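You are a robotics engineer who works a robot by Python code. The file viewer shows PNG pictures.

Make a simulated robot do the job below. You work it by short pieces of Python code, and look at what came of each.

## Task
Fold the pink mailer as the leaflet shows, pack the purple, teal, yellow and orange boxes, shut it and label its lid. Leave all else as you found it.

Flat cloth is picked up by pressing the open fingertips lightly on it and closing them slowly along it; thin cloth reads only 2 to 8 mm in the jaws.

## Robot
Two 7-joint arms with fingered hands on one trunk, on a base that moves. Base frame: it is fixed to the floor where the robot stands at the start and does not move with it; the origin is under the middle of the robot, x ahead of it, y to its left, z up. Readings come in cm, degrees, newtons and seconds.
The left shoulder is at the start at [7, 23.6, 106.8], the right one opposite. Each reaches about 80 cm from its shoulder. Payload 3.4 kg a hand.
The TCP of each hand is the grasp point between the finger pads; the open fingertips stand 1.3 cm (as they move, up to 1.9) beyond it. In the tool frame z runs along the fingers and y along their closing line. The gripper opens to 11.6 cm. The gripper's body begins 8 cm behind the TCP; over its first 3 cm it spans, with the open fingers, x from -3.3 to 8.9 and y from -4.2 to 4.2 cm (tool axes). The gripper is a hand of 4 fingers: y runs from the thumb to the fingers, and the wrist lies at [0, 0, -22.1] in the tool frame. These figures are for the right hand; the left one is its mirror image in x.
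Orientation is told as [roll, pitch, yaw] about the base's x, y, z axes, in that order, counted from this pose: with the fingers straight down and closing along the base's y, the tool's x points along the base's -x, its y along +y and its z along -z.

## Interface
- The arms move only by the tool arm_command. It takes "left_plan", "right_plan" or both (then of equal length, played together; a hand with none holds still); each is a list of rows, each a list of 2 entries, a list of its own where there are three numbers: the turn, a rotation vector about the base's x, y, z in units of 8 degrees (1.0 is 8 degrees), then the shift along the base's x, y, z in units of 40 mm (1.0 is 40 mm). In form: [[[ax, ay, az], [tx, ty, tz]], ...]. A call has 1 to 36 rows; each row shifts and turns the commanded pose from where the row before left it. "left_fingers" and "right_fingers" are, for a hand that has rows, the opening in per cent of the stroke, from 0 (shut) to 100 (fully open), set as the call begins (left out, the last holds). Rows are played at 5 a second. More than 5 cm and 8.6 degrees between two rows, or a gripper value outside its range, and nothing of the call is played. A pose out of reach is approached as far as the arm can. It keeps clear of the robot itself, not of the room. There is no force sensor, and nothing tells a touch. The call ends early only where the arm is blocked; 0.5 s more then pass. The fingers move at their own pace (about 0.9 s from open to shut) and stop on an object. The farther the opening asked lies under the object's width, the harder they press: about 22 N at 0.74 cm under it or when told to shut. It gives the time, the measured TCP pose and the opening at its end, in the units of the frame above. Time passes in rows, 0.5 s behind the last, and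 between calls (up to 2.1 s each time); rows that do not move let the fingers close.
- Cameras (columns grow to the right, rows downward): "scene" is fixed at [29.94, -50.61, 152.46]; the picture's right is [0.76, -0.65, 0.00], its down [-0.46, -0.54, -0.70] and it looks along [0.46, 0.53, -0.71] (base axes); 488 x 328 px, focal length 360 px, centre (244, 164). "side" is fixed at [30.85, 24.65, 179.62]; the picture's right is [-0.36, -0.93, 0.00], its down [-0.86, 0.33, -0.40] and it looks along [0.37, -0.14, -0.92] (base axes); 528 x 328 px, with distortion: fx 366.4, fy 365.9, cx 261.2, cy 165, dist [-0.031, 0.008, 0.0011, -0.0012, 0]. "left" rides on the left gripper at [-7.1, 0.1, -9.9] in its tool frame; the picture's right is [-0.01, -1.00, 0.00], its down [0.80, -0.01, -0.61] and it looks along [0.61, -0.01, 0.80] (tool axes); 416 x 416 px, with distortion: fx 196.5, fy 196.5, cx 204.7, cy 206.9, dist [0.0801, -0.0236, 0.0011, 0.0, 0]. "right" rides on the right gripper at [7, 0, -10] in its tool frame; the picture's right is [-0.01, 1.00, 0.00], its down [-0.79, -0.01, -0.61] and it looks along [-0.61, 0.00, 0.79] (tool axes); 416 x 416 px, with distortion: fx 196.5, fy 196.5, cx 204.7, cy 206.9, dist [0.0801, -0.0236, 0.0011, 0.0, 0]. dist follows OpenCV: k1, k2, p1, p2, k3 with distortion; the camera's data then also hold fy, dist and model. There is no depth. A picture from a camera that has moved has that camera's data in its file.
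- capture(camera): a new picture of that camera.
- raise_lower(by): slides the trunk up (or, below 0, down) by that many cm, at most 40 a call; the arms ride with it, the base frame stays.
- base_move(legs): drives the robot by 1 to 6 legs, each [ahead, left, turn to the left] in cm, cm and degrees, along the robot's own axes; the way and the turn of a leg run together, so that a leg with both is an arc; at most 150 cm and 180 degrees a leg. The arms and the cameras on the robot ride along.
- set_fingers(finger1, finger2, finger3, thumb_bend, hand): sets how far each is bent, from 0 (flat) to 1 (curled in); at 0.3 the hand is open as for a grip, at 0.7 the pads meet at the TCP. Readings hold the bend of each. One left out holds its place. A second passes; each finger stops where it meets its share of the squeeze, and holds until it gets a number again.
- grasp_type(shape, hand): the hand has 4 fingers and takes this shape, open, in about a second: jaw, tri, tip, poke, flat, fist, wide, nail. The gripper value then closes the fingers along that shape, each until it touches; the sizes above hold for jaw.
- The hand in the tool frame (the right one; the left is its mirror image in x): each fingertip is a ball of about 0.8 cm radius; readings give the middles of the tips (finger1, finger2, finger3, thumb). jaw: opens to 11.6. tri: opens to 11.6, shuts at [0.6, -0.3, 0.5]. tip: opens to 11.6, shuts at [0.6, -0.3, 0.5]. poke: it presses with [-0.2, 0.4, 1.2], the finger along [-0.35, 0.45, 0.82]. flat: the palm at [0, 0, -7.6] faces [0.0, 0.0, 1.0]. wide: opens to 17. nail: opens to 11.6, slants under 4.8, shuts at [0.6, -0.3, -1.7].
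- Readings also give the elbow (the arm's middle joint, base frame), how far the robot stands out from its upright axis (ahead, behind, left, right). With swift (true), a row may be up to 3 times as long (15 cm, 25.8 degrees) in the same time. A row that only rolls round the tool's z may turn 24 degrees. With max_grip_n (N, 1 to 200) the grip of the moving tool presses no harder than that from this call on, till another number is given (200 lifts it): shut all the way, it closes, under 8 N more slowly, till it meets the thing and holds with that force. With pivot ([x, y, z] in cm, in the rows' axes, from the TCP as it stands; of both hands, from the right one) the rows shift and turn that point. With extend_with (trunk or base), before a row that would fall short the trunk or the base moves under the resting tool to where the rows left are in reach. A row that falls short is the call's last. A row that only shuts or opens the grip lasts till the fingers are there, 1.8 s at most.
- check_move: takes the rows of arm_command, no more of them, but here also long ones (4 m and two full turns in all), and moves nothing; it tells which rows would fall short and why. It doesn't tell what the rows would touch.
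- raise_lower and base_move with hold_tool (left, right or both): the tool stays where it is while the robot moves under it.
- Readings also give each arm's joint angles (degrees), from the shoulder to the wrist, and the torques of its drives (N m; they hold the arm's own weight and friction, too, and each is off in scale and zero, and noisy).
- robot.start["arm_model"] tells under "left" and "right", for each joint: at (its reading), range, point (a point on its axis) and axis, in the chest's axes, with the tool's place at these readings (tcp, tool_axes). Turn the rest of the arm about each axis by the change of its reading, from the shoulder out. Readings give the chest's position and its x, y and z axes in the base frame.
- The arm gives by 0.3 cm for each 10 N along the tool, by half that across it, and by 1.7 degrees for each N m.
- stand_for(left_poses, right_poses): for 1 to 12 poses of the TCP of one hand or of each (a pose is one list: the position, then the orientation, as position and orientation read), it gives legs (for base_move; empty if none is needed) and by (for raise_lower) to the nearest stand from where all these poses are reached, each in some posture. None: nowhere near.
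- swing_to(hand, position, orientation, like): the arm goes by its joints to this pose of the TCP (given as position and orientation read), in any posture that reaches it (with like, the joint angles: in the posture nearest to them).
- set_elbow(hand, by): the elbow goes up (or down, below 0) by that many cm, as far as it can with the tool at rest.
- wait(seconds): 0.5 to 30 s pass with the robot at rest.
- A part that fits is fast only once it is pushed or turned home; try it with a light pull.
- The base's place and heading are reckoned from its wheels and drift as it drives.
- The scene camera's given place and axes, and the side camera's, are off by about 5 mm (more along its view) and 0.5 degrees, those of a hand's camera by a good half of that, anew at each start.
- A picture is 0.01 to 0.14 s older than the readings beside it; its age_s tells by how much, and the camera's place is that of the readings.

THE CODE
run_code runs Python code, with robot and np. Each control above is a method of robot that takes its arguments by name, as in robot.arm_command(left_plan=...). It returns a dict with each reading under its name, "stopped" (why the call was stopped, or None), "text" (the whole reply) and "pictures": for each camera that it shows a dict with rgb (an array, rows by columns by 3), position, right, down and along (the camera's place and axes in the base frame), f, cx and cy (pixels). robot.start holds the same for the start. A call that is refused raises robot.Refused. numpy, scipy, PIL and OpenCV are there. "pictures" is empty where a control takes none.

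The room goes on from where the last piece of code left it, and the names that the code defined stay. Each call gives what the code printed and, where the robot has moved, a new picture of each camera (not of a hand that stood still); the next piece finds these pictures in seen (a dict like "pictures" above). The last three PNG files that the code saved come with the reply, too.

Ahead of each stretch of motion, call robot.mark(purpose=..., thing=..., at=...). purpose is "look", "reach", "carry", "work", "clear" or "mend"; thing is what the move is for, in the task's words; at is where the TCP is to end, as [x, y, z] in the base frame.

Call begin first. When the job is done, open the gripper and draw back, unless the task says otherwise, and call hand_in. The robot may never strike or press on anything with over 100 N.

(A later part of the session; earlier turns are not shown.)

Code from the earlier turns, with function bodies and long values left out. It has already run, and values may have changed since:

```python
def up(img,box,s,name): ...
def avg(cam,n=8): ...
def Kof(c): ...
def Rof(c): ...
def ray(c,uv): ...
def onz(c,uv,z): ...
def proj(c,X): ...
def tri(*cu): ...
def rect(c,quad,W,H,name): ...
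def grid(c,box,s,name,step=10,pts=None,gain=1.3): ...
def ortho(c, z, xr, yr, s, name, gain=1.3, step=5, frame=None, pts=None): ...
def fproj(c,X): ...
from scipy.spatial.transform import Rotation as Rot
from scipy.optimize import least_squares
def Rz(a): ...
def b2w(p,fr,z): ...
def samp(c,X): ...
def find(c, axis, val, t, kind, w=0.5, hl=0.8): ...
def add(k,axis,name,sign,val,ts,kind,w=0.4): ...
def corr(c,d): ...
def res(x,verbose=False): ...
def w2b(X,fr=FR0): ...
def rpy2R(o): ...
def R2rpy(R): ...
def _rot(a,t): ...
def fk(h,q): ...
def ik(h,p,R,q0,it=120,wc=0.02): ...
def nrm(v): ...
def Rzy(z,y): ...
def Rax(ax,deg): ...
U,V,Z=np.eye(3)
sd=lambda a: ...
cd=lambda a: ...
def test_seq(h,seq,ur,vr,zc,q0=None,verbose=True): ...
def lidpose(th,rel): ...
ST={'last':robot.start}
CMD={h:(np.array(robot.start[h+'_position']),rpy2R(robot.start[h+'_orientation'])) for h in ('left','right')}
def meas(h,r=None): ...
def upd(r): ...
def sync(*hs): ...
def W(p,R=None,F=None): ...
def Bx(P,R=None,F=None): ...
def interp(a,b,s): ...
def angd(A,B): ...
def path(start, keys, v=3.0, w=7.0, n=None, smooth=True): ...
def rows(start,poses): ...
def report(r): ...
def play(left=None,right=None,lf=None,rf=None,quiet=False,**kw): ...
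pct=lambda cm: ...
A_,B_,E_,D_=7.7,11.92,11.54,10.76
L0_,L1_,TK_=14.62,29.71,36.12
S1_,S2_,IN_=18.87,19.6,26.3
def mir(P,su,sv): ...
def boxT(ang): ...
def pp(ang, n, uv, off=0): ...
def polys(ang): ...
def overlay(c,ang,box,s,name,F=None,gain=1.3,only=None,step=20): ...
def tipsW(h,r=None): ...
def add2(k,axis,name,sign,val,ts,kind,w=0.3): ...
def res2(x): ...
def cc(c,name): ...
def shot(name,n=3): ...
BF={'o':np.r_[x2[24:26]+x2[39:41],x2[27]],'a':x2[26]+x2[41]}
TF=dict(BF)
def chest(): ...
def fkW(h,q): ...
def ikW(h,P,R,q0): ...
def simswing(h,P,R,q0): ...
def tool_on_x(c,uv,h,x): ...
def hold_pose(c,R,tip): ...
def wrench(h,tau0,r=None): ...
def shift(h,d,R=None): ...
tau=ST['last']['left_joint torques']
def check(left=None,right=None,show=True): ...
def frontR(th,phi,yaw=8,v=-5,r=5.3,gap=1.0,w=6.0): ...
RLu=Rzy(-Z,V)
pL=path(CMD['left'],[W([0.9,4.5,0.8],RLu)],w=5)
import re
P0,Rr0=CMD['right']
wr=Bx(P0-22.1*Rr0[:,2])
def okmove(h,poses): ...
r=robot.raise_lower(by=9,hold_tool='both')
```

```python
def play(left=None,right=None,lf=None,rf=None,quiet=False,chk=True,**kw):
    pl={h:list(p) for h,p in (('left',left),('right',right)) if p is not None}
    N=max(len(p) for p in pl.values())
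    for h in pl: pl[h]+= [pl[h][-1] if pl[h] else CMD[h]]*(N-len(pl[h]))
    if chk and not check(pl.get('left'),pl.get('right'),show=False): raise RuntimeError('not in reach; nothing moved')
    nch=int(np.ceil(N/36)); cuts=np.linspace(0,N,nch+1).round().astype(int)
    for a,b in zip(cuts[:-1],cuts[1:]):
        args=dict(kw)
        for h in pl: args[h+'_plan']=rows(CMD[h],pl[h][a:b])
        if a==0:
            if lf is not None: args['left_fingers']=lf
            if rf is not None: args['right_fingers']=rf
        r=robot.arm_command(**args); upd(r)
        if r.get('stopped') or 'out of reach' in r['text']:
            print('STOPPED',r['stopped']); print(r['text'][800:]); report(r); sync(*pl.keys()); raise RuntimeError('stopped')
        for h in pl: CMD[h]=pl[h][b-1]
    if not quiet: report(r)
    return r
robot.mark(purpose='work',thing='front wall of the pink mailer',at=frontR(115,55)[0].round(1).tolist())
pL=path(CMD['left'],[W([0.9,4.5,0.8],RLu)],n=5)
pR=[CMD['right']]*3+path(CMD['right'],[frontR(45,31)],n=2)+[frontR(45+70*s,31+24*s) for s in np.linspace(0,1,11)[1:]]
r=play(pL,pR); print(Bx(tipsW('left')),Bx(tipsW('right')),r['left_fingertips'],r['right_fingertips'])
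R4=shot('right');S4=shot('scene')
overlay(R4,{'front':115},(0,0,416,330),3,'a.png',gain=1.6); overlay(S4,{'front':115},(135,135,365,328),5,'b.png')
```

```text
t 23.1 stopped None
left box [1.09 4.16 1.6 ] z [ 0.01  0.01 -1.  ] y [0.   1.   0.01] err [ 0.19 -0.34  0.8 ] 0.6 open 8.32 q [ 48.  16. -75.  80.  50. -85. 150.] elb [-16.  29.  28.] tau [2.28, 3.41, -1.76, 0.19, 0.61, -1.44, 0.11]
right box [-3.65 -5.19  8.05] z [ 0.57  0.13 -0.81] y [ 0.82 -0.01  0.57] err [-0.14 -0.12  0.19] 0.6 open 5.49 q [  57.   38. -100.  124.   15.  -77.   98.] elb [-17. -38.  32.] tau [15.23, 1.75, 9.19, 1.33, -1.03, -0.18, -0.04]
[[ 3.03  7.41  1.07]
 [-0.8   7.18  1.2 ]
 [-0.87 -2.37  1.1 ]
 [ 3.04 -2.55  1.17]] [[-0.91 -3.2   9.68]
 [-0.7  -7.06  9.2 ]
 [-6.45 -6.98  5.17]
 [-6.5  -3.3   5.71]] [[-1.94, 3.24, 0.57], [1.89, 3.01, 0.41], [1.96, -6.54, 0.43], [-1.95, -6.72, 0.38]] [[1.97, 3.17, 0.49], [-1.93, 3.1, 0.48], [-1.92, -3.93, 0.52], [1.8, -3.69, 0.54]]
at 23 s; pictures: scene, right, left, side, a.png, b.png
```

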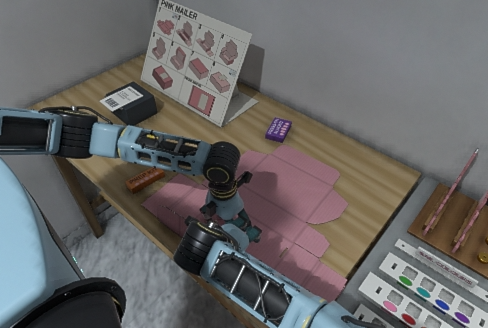

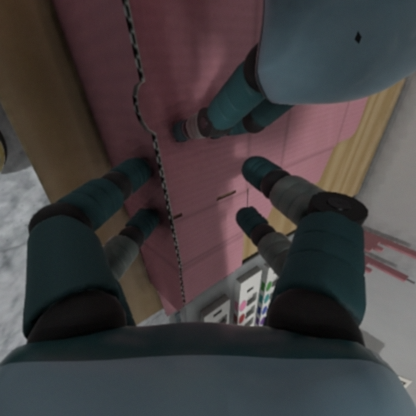

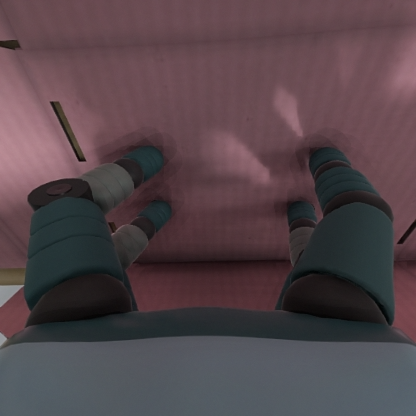

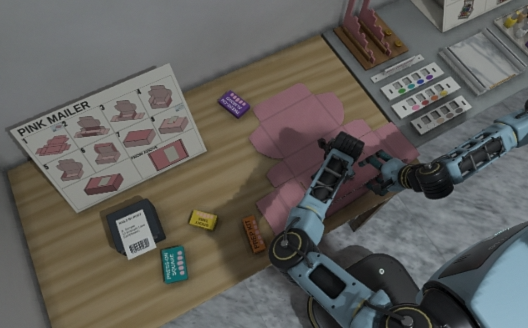

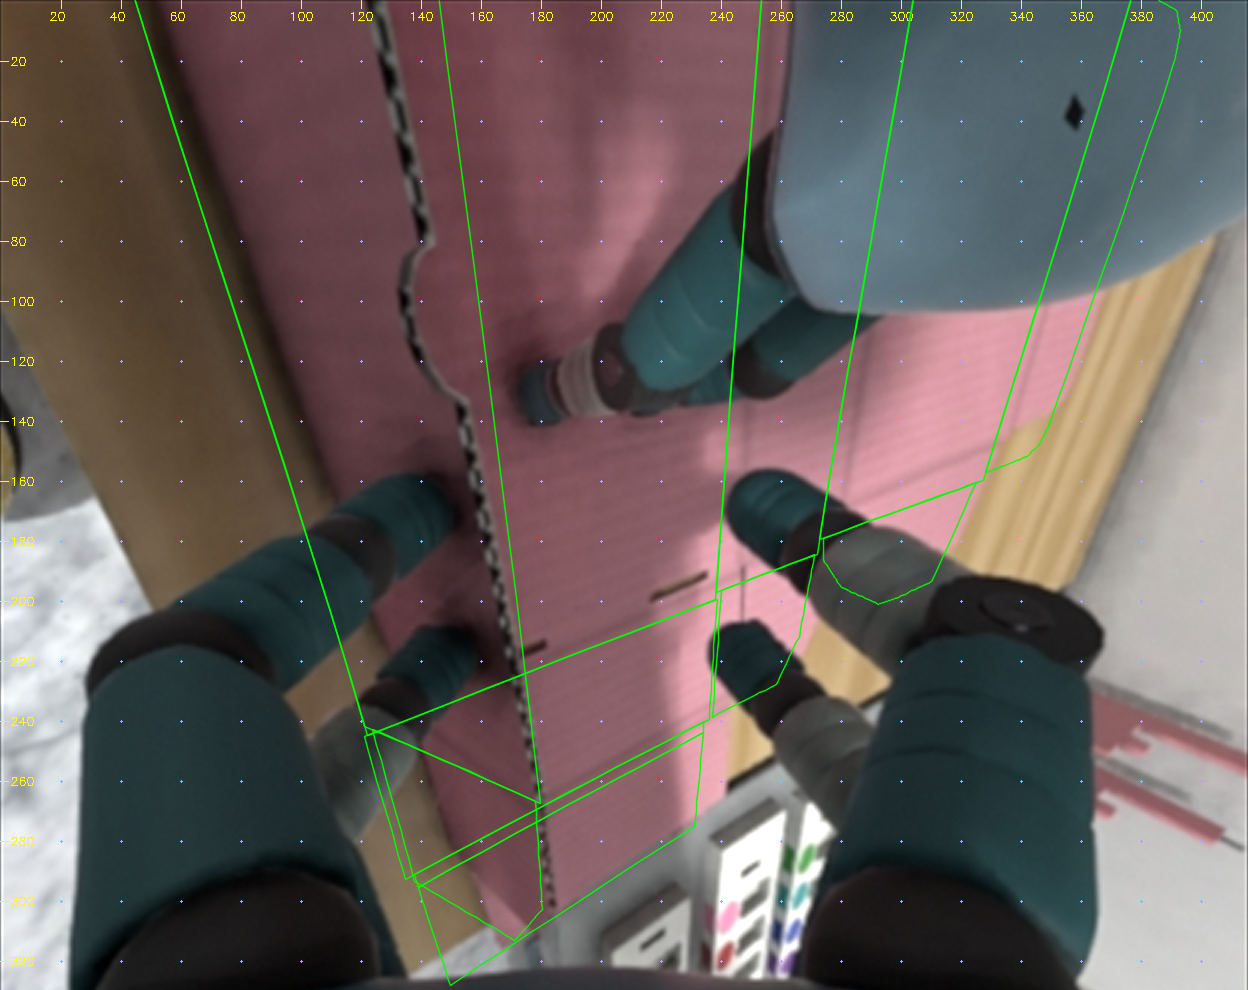

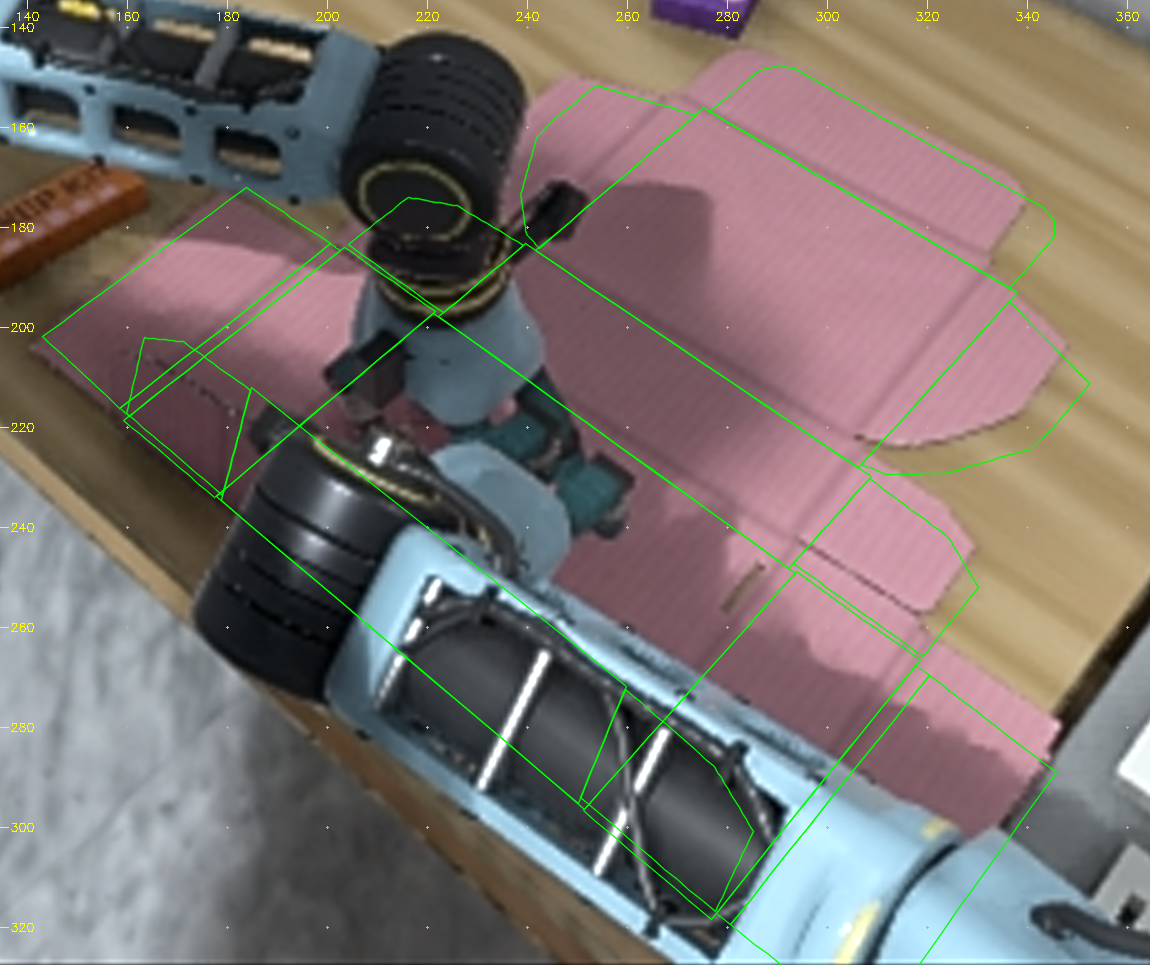

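```python
ANG={'front':105}
def state(x,free,ang,F):
    a=dict(ang); F2={'o':F['o'].copy(),'a':F['a']}; t=np.zeros(3); tilt=np.zeros(3)
    for n,val in zip(free,x):
        if n in('du','dv','dz'): t['uvz'.index(n[1])]=val
        elif n=='yaw': F2['a']=F['a']+val
        elif n=='pitch': tilt[1]=val
        elif n=='roll': tilt[0]=val
        else: a[n]=val
    F2['o']=F['o']+Rz(F['a'])@t
    if 'pitch' in free or 'roll' in free: a['_R']=Rot.from_rotvec(np.radians(tilt)).as_matrix()
    return a,F2
def fit(ob,free,ang=None,F=None,show=True):
    # ob: (cam, panel, point) or (cam, panel, (p0,p1)) followed by pixel(s)
    ang=ANG if ang is None else ang; F=F or BF
    def rs(x):
        a,F2=state(x,free,ang,F); T=boxT(a); out=[]
        for c,n,g,px in ob:
            g=np.array(g,float); R,t=T[n]; toW=lambda q:W(R@np.r_[q,np.zeros(3-len(q))]+t,F=F2)
            px=np.array(px,float).reshape(-1,2)
            if g.ndim==1: out+=list(fproj(c,toW(g))[0]-px[0])
            else:
                nn=nrm(np.cross(toW(g[0])-c['position'],toW(g[1])-c['position'])); out+=list(ray(c,px)@nn*c['f'])
        return np.array(out)
    x0=[0 if n in('du','dv','dz','yaw','pitch','roll') else ang.get(n,0) for n in free]
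    s=least_squares(rs,np.array(x0,float),loss='soft_l1')
    if show:
        sg=np.sqrt(np.diag(np.linalg.pinv(s.jac.T@s.jac)))
        print({n:(round(float(v),2),round(float(e),2)) for n,v,e in zip(free,s.x,sg)},'res',rs(s.x).round(1))
    return state(s.x,free,ang,F)
def px(box,s,*XY): return [(box[0]+X/s-.5,box[1]+Y/s-.5) for X,Y in XY]
bS=(135,135);bR=(0,0)
L4=shot('left')
ob=[(S4,'lid',(L1_,-D_),px(bS,5,(988,265))),(S4,'lid',(L1_,D_),px(bS,5,(670,97))),(S4,'dustR',(26.9,-16.8),px(bS,5,(1068,344))),(S4,'innerR',(7.2,-IN_),px(bS,5,(1061,722))),
 (S4,'innerL',(-7.2,IN_),px(bS,5,(28,347))),(S4,'base',(A_+.1,-B_+.2),px(bS,5,(798,540))),
 (R4,'front',((-L0_,-10),(-L0_,10)),px(bR,3,(381,5),(430,235),(463,410),(500,620),(535,800))),
 (R4,'base',((-A_,-10),(-A_,10)),px(bR,3,(165,5),(255,275),(335,495)))]
a_,F_=fit(ob,['du','dv','dz','yaw','front'])
overlay(L4,a_,(0,0,416,330),3,'a.png',F=F_,gain=1.8); print(wrench('left',tau))
```

```text
{'du': (0.7, 0.08), 'dv': (0.65, 0.17), 'dz': (-0.27, 0.28), 'yaw': (3.16, 0.31), 'front': (102.2, 0.78)} res [ 0.7 -0.7  0.9 -0.8 -0.1  0.6 -0.6  0.7  0.4 -0.2 -1.5  0.1  0.6  1.   0.1 -1.6 -1.4  0.3 -0.5  0.1]
[ 5.6 -5.7 14.2]
at 23 s; pictures: a.png
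```

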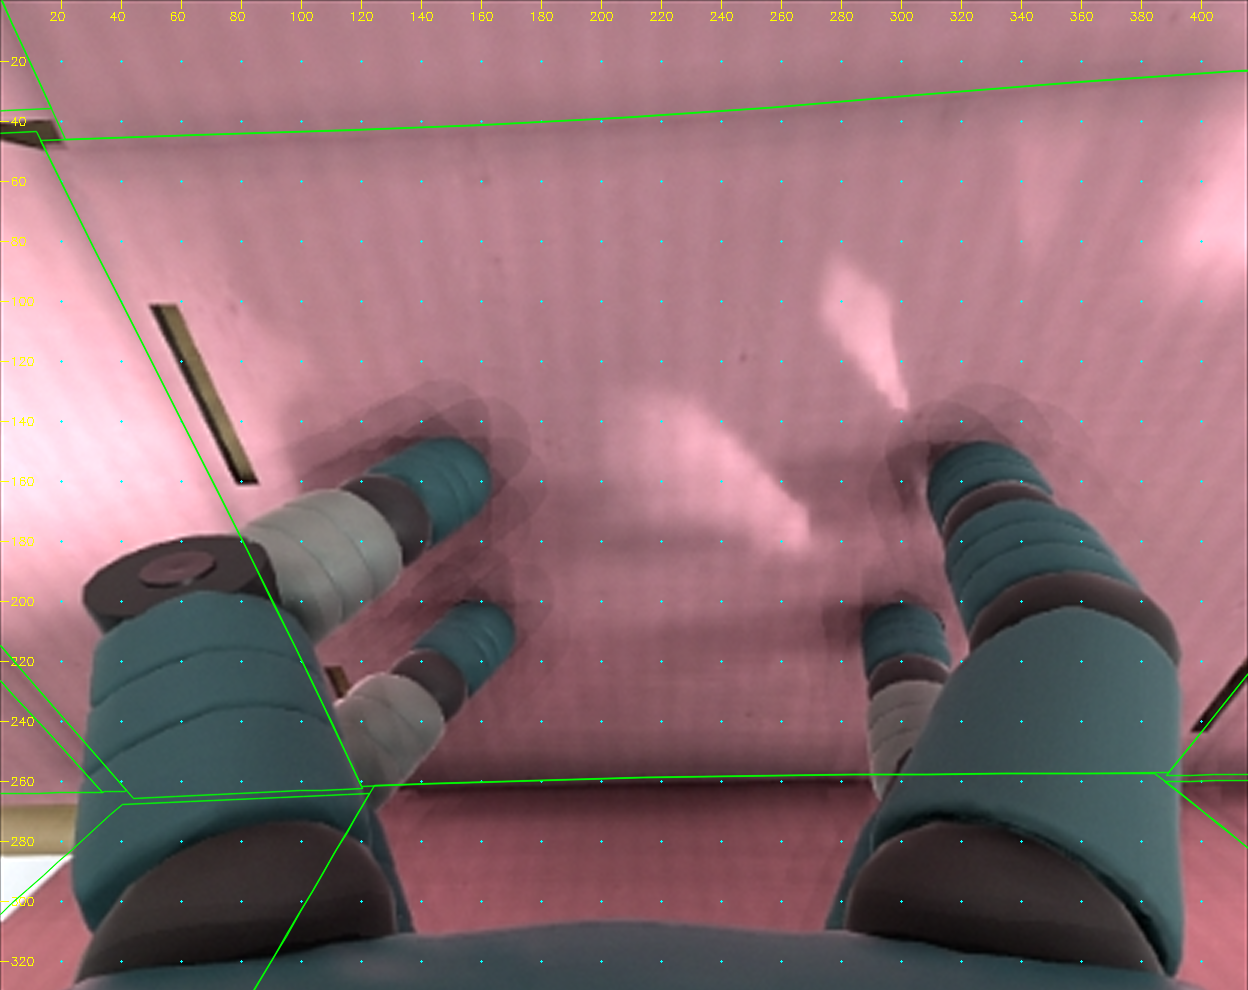

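```python
ANG,BF=fit(ob,['du','dv','yaw','front'])
def frontR(th,phi,yaw=8,v=-5.3,r=5.3,gap=1.0,w=6.0):
    c=np.array([-7.67,v,0.05])+Rax(V,th)@np.array([-r,0,-gap]); R=Rax(V,phi)@Rzy([cd(yaw),sd(yaw),0],Z)
    return W(c-R@np.array([0,-(w/2+.8),0.5]),R)
print(Bx(CMD['right'][0]),Bx(frontR(104,55)[0]))
Rg=Rax(V,70)@Rzy([cd(5),sd(5),0],Z)
p1=path(CMD['right'],[frontR(112,56,6),frontR(121,57,5)],n=3)
robot.mark(purpose='work',thing='front wall of the pink mailer',at=p1[-1][0].round(1).tolist())
r=play(right=p1,quiet=True); R5=shot('right',1); t5=tipsW('right')
p2=path(CMD['right'],[frontR(100,57,5),W([-8.4,-5.3,5.3],Rg)],n=5)
r=play(right=p2); R6=shot('right'); S6=shot('scene')
overlay(R5,{'front':118},(0,0,416,330),3,'a.png',gain=1.6); overlay(R6,{'front':90},(0,0,416,330),3,'b.png',gain=1.6); print(Bx(t5),Bx(tipsW('right')))
```

```text
{'du': (0.65, 0.05), 'dv': (0.6, 0.16), 'yaw': (3.1, 0.31), 'front': (101.76, 0.61)} res [ 1.1 -1.1  1.1 -1.2  0.3  0.3 -0.3  0.6  0.2 -0.7 -1.3 -0.2  0.5  0.9  0.1 -1.5 -1.3  0.4 -0.3  0.3]
[-4.46 -5.43  7.86] [-4.53 -5.37  8.02]
t 25.7 stopped None
left box [0.62 3.53 1.6 ] z [ 0.01  0.01 -1.  ] y [0.05 1.   0.01] err [ 0.17 -0.36  0.8 ] 0.7 open 8.36 q [ 48.  16. -75.  80.  50. -85. 150.] elb [-16.  29.  28.] tau [2.55, 3.45, -1.18, -0.32, 0.6, -1.25, 0.07]
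right box [-8.22 -5.43  5.35] z [ 0.34  0.08 -0.94] y [ 0.94 -0.01  0.34] err [ 0.18 -0.13  0.05] 0.7 open 5.79 q [ 56.  36. -98. 121.  32. -77.  91.] elb [-20. -37.  32.] tau [11.58, -0.04, 6.61, 2.37, -0.26, 0.15, -0.02]
[[ 0.02 -3.64  9.28]
 [ 0.11 -7.52  8.96]
 [-5.82 -7.47  5.02]
 [-5.72 -3.75  5.52]] [[ -4.78  -3.46   6.3 ]
 [ -4.54  -7.33   6.  ]
 [-11.46  -7.21   3.51]
 [-11.53  -3.55   3.73]]
at 26 s; pictures: scene, right, side, a.png, b.png
```

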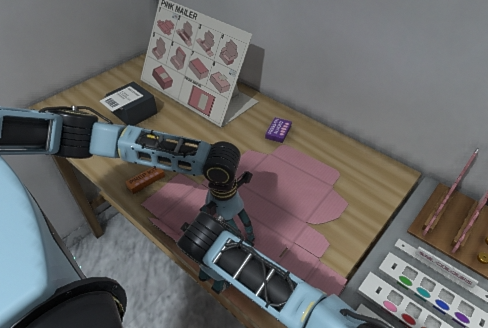

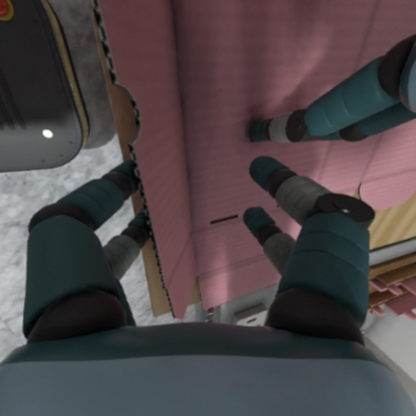

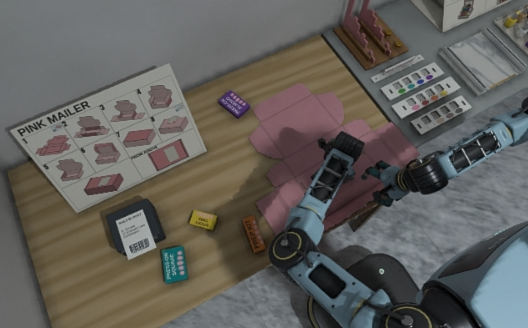

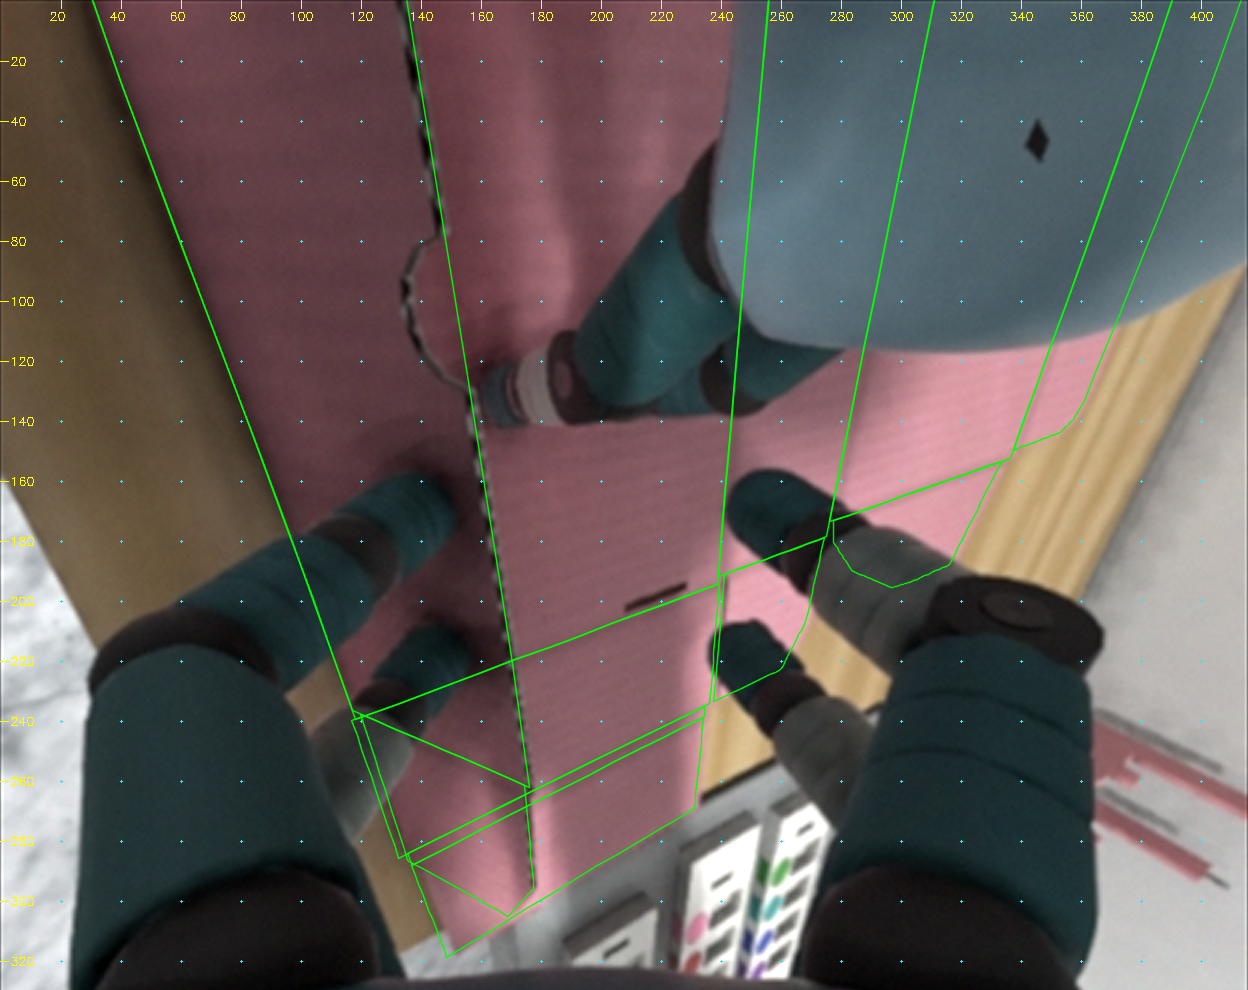

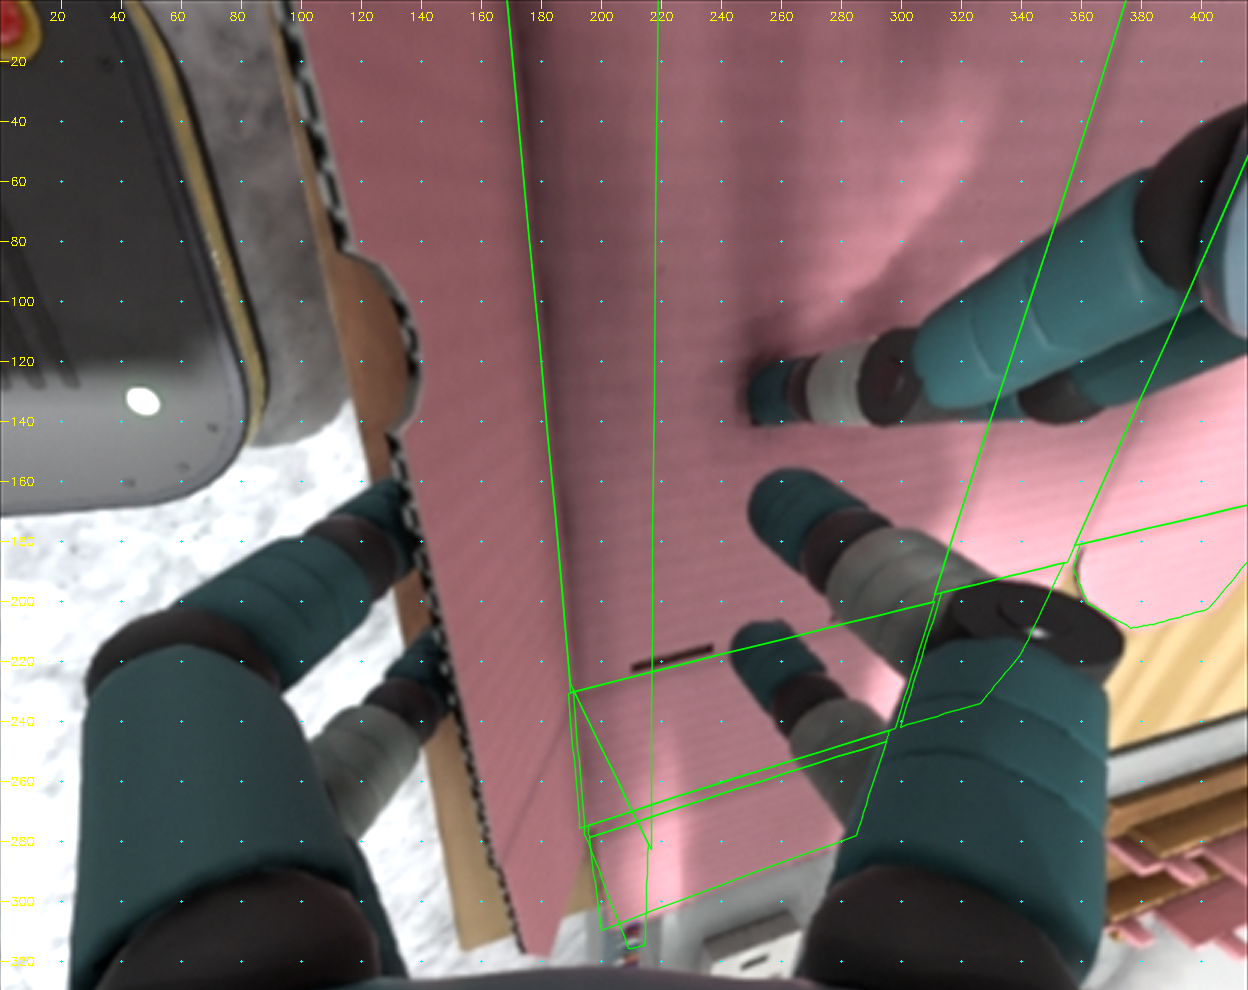

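```python
ob=[(R6,'front',((-L0_,-10),(-L0_,10)),px(bR,3,(292,5),(338,235),(400,470),(445,680),(515,920)))]
a_,F_=fit(ob,['front'])
ob=[(R5,'front',((-L0_,-10),(-L0_,10)),px(bR,3,(402,5),(437,215),(470,410),(497,600),(530,800)))]
_=fit(ob,['front'])
def wrist_moment(h,q,tau,mg=0.62):
    P,R,pts,axs=fk(h,q); g=np.cross(R[:,2],[0,0,-1])*mg   # gravity moment about the wrist
    return np.array([-tau[i]-axs[i]@g for i in(4,5)]),axs,R
def tipforce(h,q,tau,n):   # size of a force along -n at the tips that explains the wrist torques
    m,axs,R=wrist_moment(h,q,tau); n=chest()[1].T@Rz(BF['a'])@np.array(n)
    k=np.array([axs[i]@np.cross(0.226*R[:,2],-n) for i in (4,5)]); return (k@m/(k@k)).round(2),m.round(2)
nw=lambda th:[sd(th),0,cd(th)]
print('free',wrist_moment('right',[-11,35,-77,114,-92,-71,102],[0,0,0,0,-.585,-.085,0])[0],wrist_moment('right',[-15,54,-83,142,-86,-65,87],[0,0,0,0,-.56,.09,0])[0])
print(38,tipforce('right',[-10,33,-65,140,-48,-75,66],[0,0,0,0,-1.27,.92,0],nw(38)),tipforce('right',[44,31,-119,123,-31,-93,113],[0,0,0,0,-1.28,-.28,0],nw(38)))
print(102,tipforce('right',[57,38,-100,124,15,-77,98],[0,0,0,0,-1.03,-.18,0],nw(102)))
print(54,tipforce('right',ST['last']['right_joint angles'],ST['last']['right_joint torques'],nw(54)),ST['last']['right_fingertips'])
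```

```text
{'front': (-56.48, 0.81)} res [ 1.2 -1.   0.  -1.1  3.8]
{'front': (204.08, 0.67)} res [-0.   0.1  0.3 -0.7  0.3]
free [ 0.01 -0.04] [ 0.01 -0.06]
38 (np.float64(4.69), array([ 0.81, -0.66])) (np.float64(3.42), array([0.77, 0.13]))
102 (np.float64(4.68), array([0.68, 0.2 ]))
54 (np.float64(0.26), array([ 0.05, -0.1 ])) [[1.98, 3.53, 0.44], [-1.9, 3.7, 0.49], [-1.87, -3.66, 0.47], [1.8, -3.69, 0.54]]
at 26 s; pictures: none, as the robot has not moved
```

```python
ANG={'front':54}
robot.mark(purpose='work',thing='front wall of the pink mailer',at=frontR(170,85,5)[0].round(1).tolist())
p1=path(CMD['right'],[frontR(75,63,5),frontR(100,57,5),frontR(127,55,5)],v=1.4)
r=play(right=p1,quiet=True); print(len(p1),125,tipforce('right',r['right_joint angles'],r['right_joint torques'],nw(123)),Bx(tipsW('right'))[2:])
Rl=Rzy([0,-sd(55),-cd(55)],[0,1,-1])
pL=path(CMD['left'],[W([2,7,6],Rzy([0,-sd(10),-cd(10)],V))+(2.0,),W([8,27,15],Rl,F=TF)],v=3.2)
pR=[CMD['right']]*3+path(CMD['right'],[frontR(140,68,5),frontR(153,80,5)],w=5)
r=play(pL,pR,lf=pct(4.5)); print(150,tipforce('right',r['right_joint angles'],r['right_joint torques'],nw(150)),Bx(tipsW('right')),r['right_fingertips'])
R5=shot('right',2); S5=shot('scene',3)
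overlay(R5,{'front':150},(0,0,416,330),3,'a.png',gain=1.6); overlay(S5,{'front':150},(135,135,365,328),5,'b.png')
```

```text
5 125 (np.float64(9.4), array([0.81, 0.  ])) [[-5.46 -7.06  4.6 ]
 [-5.14 -3.2   5.21]]
t 30.9 stopped None
left box [ 8.57 25.97 14.97] z [-0.04 -0.82 -0.57] y [ 0.03  0.57 -0.82] err [-0.19 -0.   -0.03] 0.2 open 4.5 q [ 40.  47. -36.  62. 112. -87.  86.] elb [-21.  43.  32.] tau [9.82, 7.29, 4.05, 3.01, 0.92, -0.12, 0.07]
right box [ 0.42 -5.35  4.61] z [ 0.17  0.08 -0.98] y [ 0.98 -0.01  0.17] err [ 0.17 -0.01  0.11] 0.4 open 5.99 q [ 62.  29. -92.  98.  55. -70.  71.] elb [-16. -34.  34.] tau [16.59, 0.3, 8.61, 2.01, -0.04, 0.16, -0.01]
150 (np.float64(-0.47), array([-0.04, -0.08])) [[ 4.17 -3.41  4.97]
 [ 4.24 -7.25  4.65]
 [-3.22 -7.18  3.43]
 [-3.26 -3.42  3.72]] [[1.93, 3.74, 0.45], [-1.92, 3.78, 0.46], [-1.89, -3.78, 0.38], [1.88, -3.79, 0.39]]
at 31 s; pictures: scene, right, left, side, a.png, b.png
```

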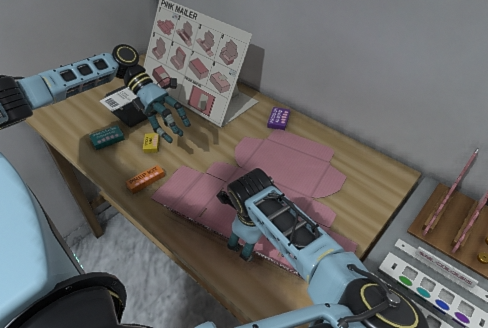

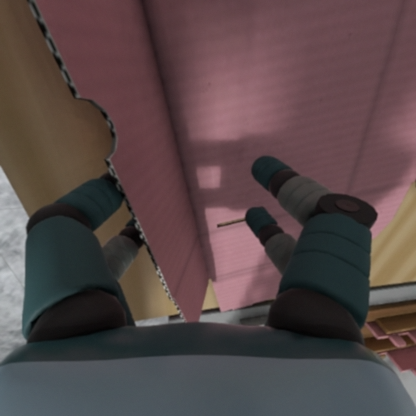

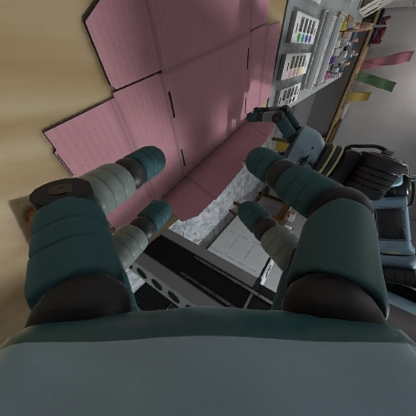

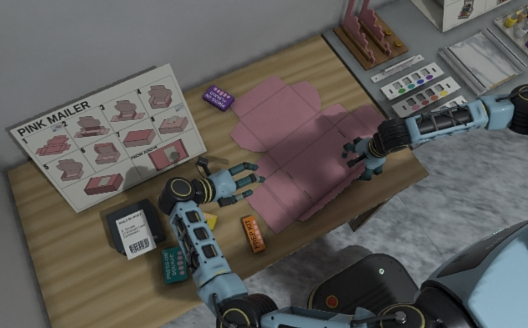

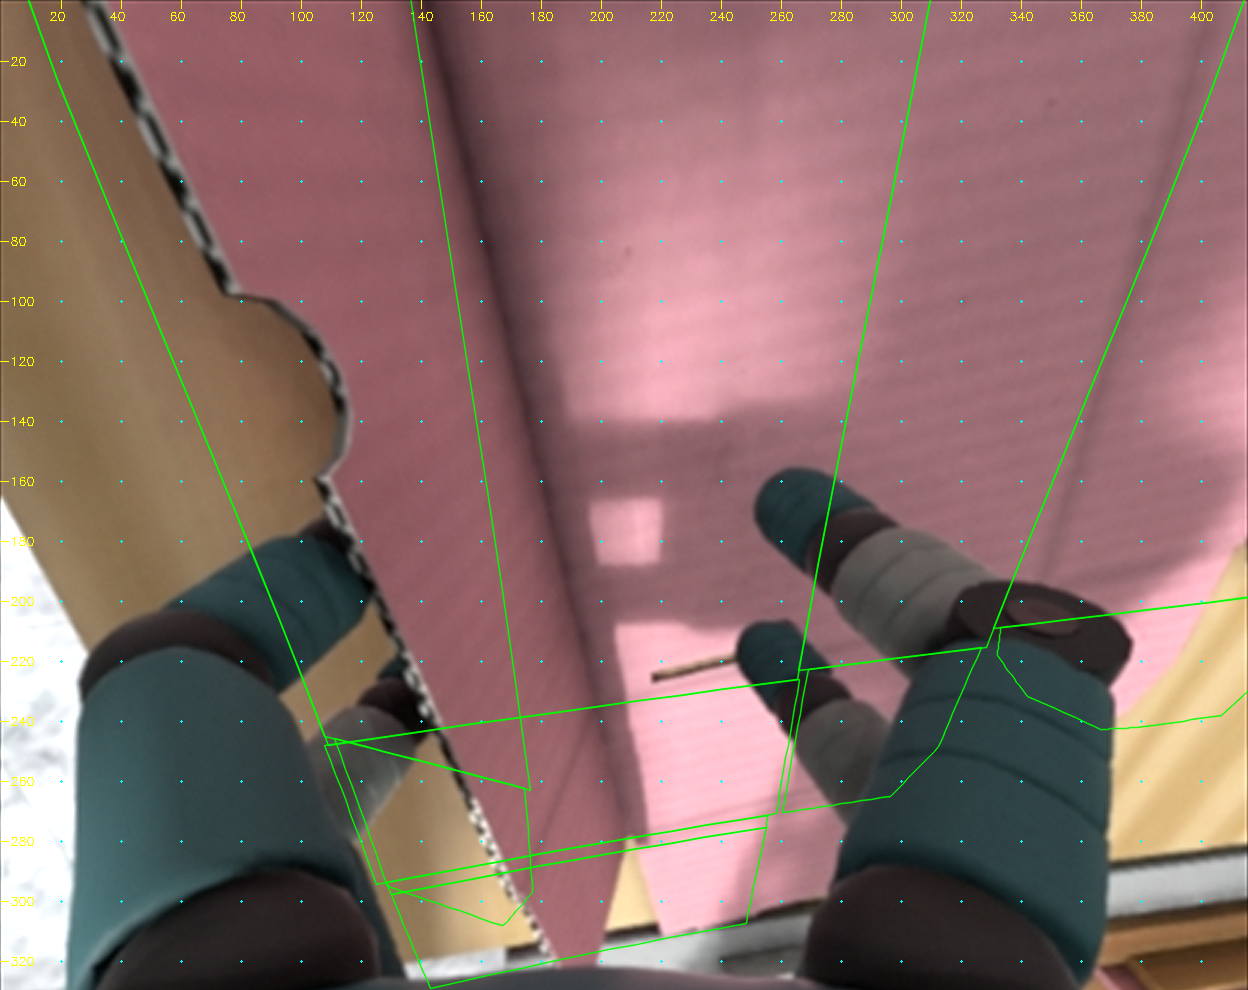

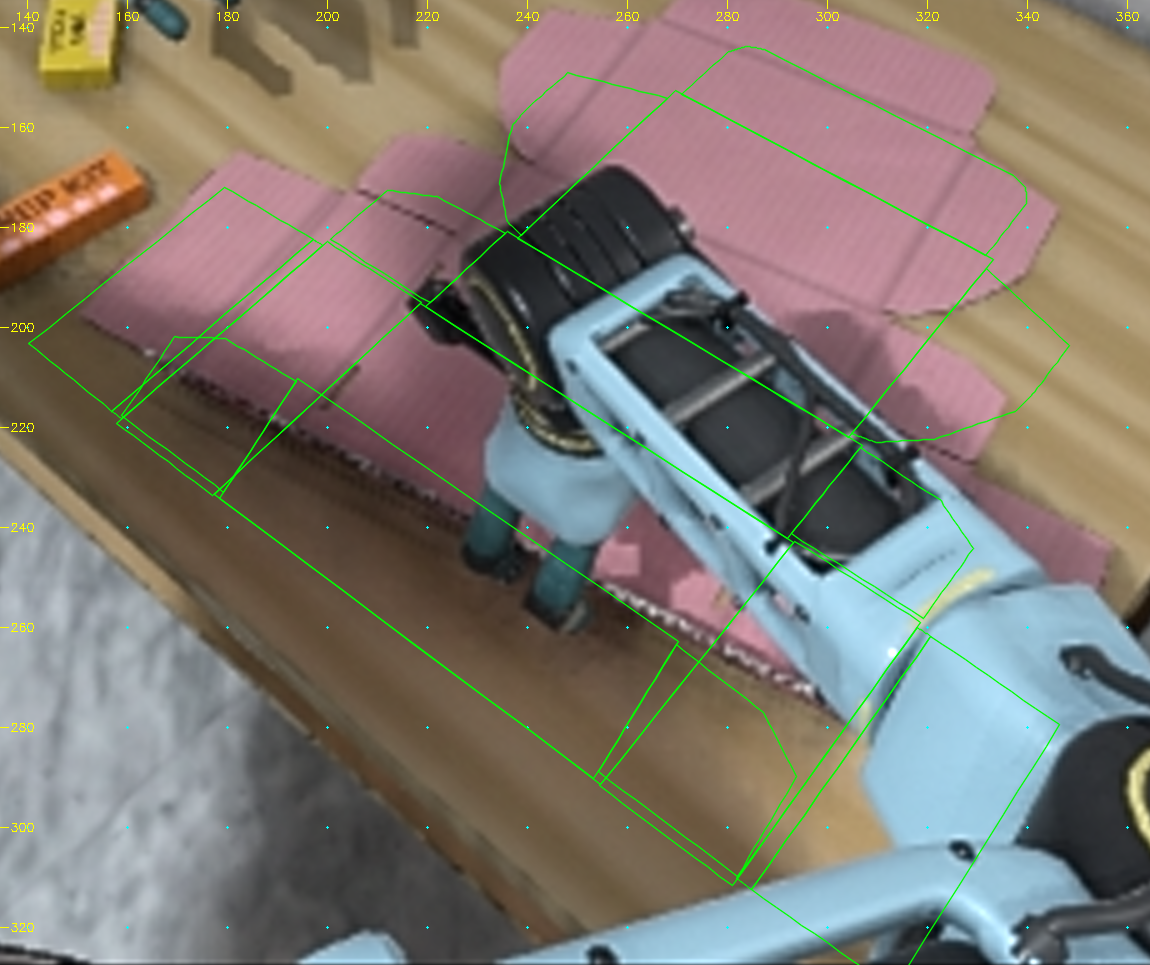

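```python
D5=shot('side',3); L5=shot('left',2)
ANG={'front':58}
ob=[(S5,'lid',(L1_,-D_),px(bS,5,(972,135))),(S5,'lid',(L1_,D_),px(bS,5,(655,25))),(S5,'dustR',(26.9,-16.8),px(bS,5,(1058,211))),(S5,'innerR',(7.2,-IN_),px(bS,5,(1114,545))),
 (S5,'innerL',(-7.2,IN_),px(bS,5,(76,315))),(S5,'innerL',(7.2,IN_),px(bS,5,(241,151))),(S5,'lid',(L0_,-D_),px(bS,5,(885,313))),
 (R5,'front',((-L0_,-10),(-L0_,10)),px(bR,3,(93,5),(228,275),(330,485),(435,715),(475,805))),
 (R5,'base',((-A_,-10),(-A_,10)),px(bR,3,(435,5),(510,340),(585,665)))]
F0={'o':W([8,0,0]),'a':BF['a']+4}
ANG,BF=fit(ob,['du','dv','yaw','front'],F=F0); print(BF,Bx(BF['o'],F=TF),BF['a']-TF['a'])
overlay(D5,ANG,(190,60,430,260),6,'a.png'); overlay(L5,ANG,(0,0,416,260),3.4,'b.png',gain=1.6);overlay(R5,ANG,(0,0,416,330),3,'c.png',gain=1.6)
```

```text
{'du': (-1.3, 0.06), 'dv': (0.99, 0.17), 'yaw': (4.15, 0.27), 'front': (65.21, 0.76)} res [ 1.4  0.6 -0.  -2.   0.8 -0.8  0.7 -0.7  0.2 -0.5 -0.3 -0.9 -1.3 -0.4 -1.2  0.1  0.5  0.1  0.1  1.9  0.3 -1. ]
{'o': array([ 67.15, -10.47,  76.07]), 'a': np.float64(18.95910462318838)} [7.22 1.85 0.  ] 11.248226076337339
at 31 s; pictures: a.png, b.png, c.png
```

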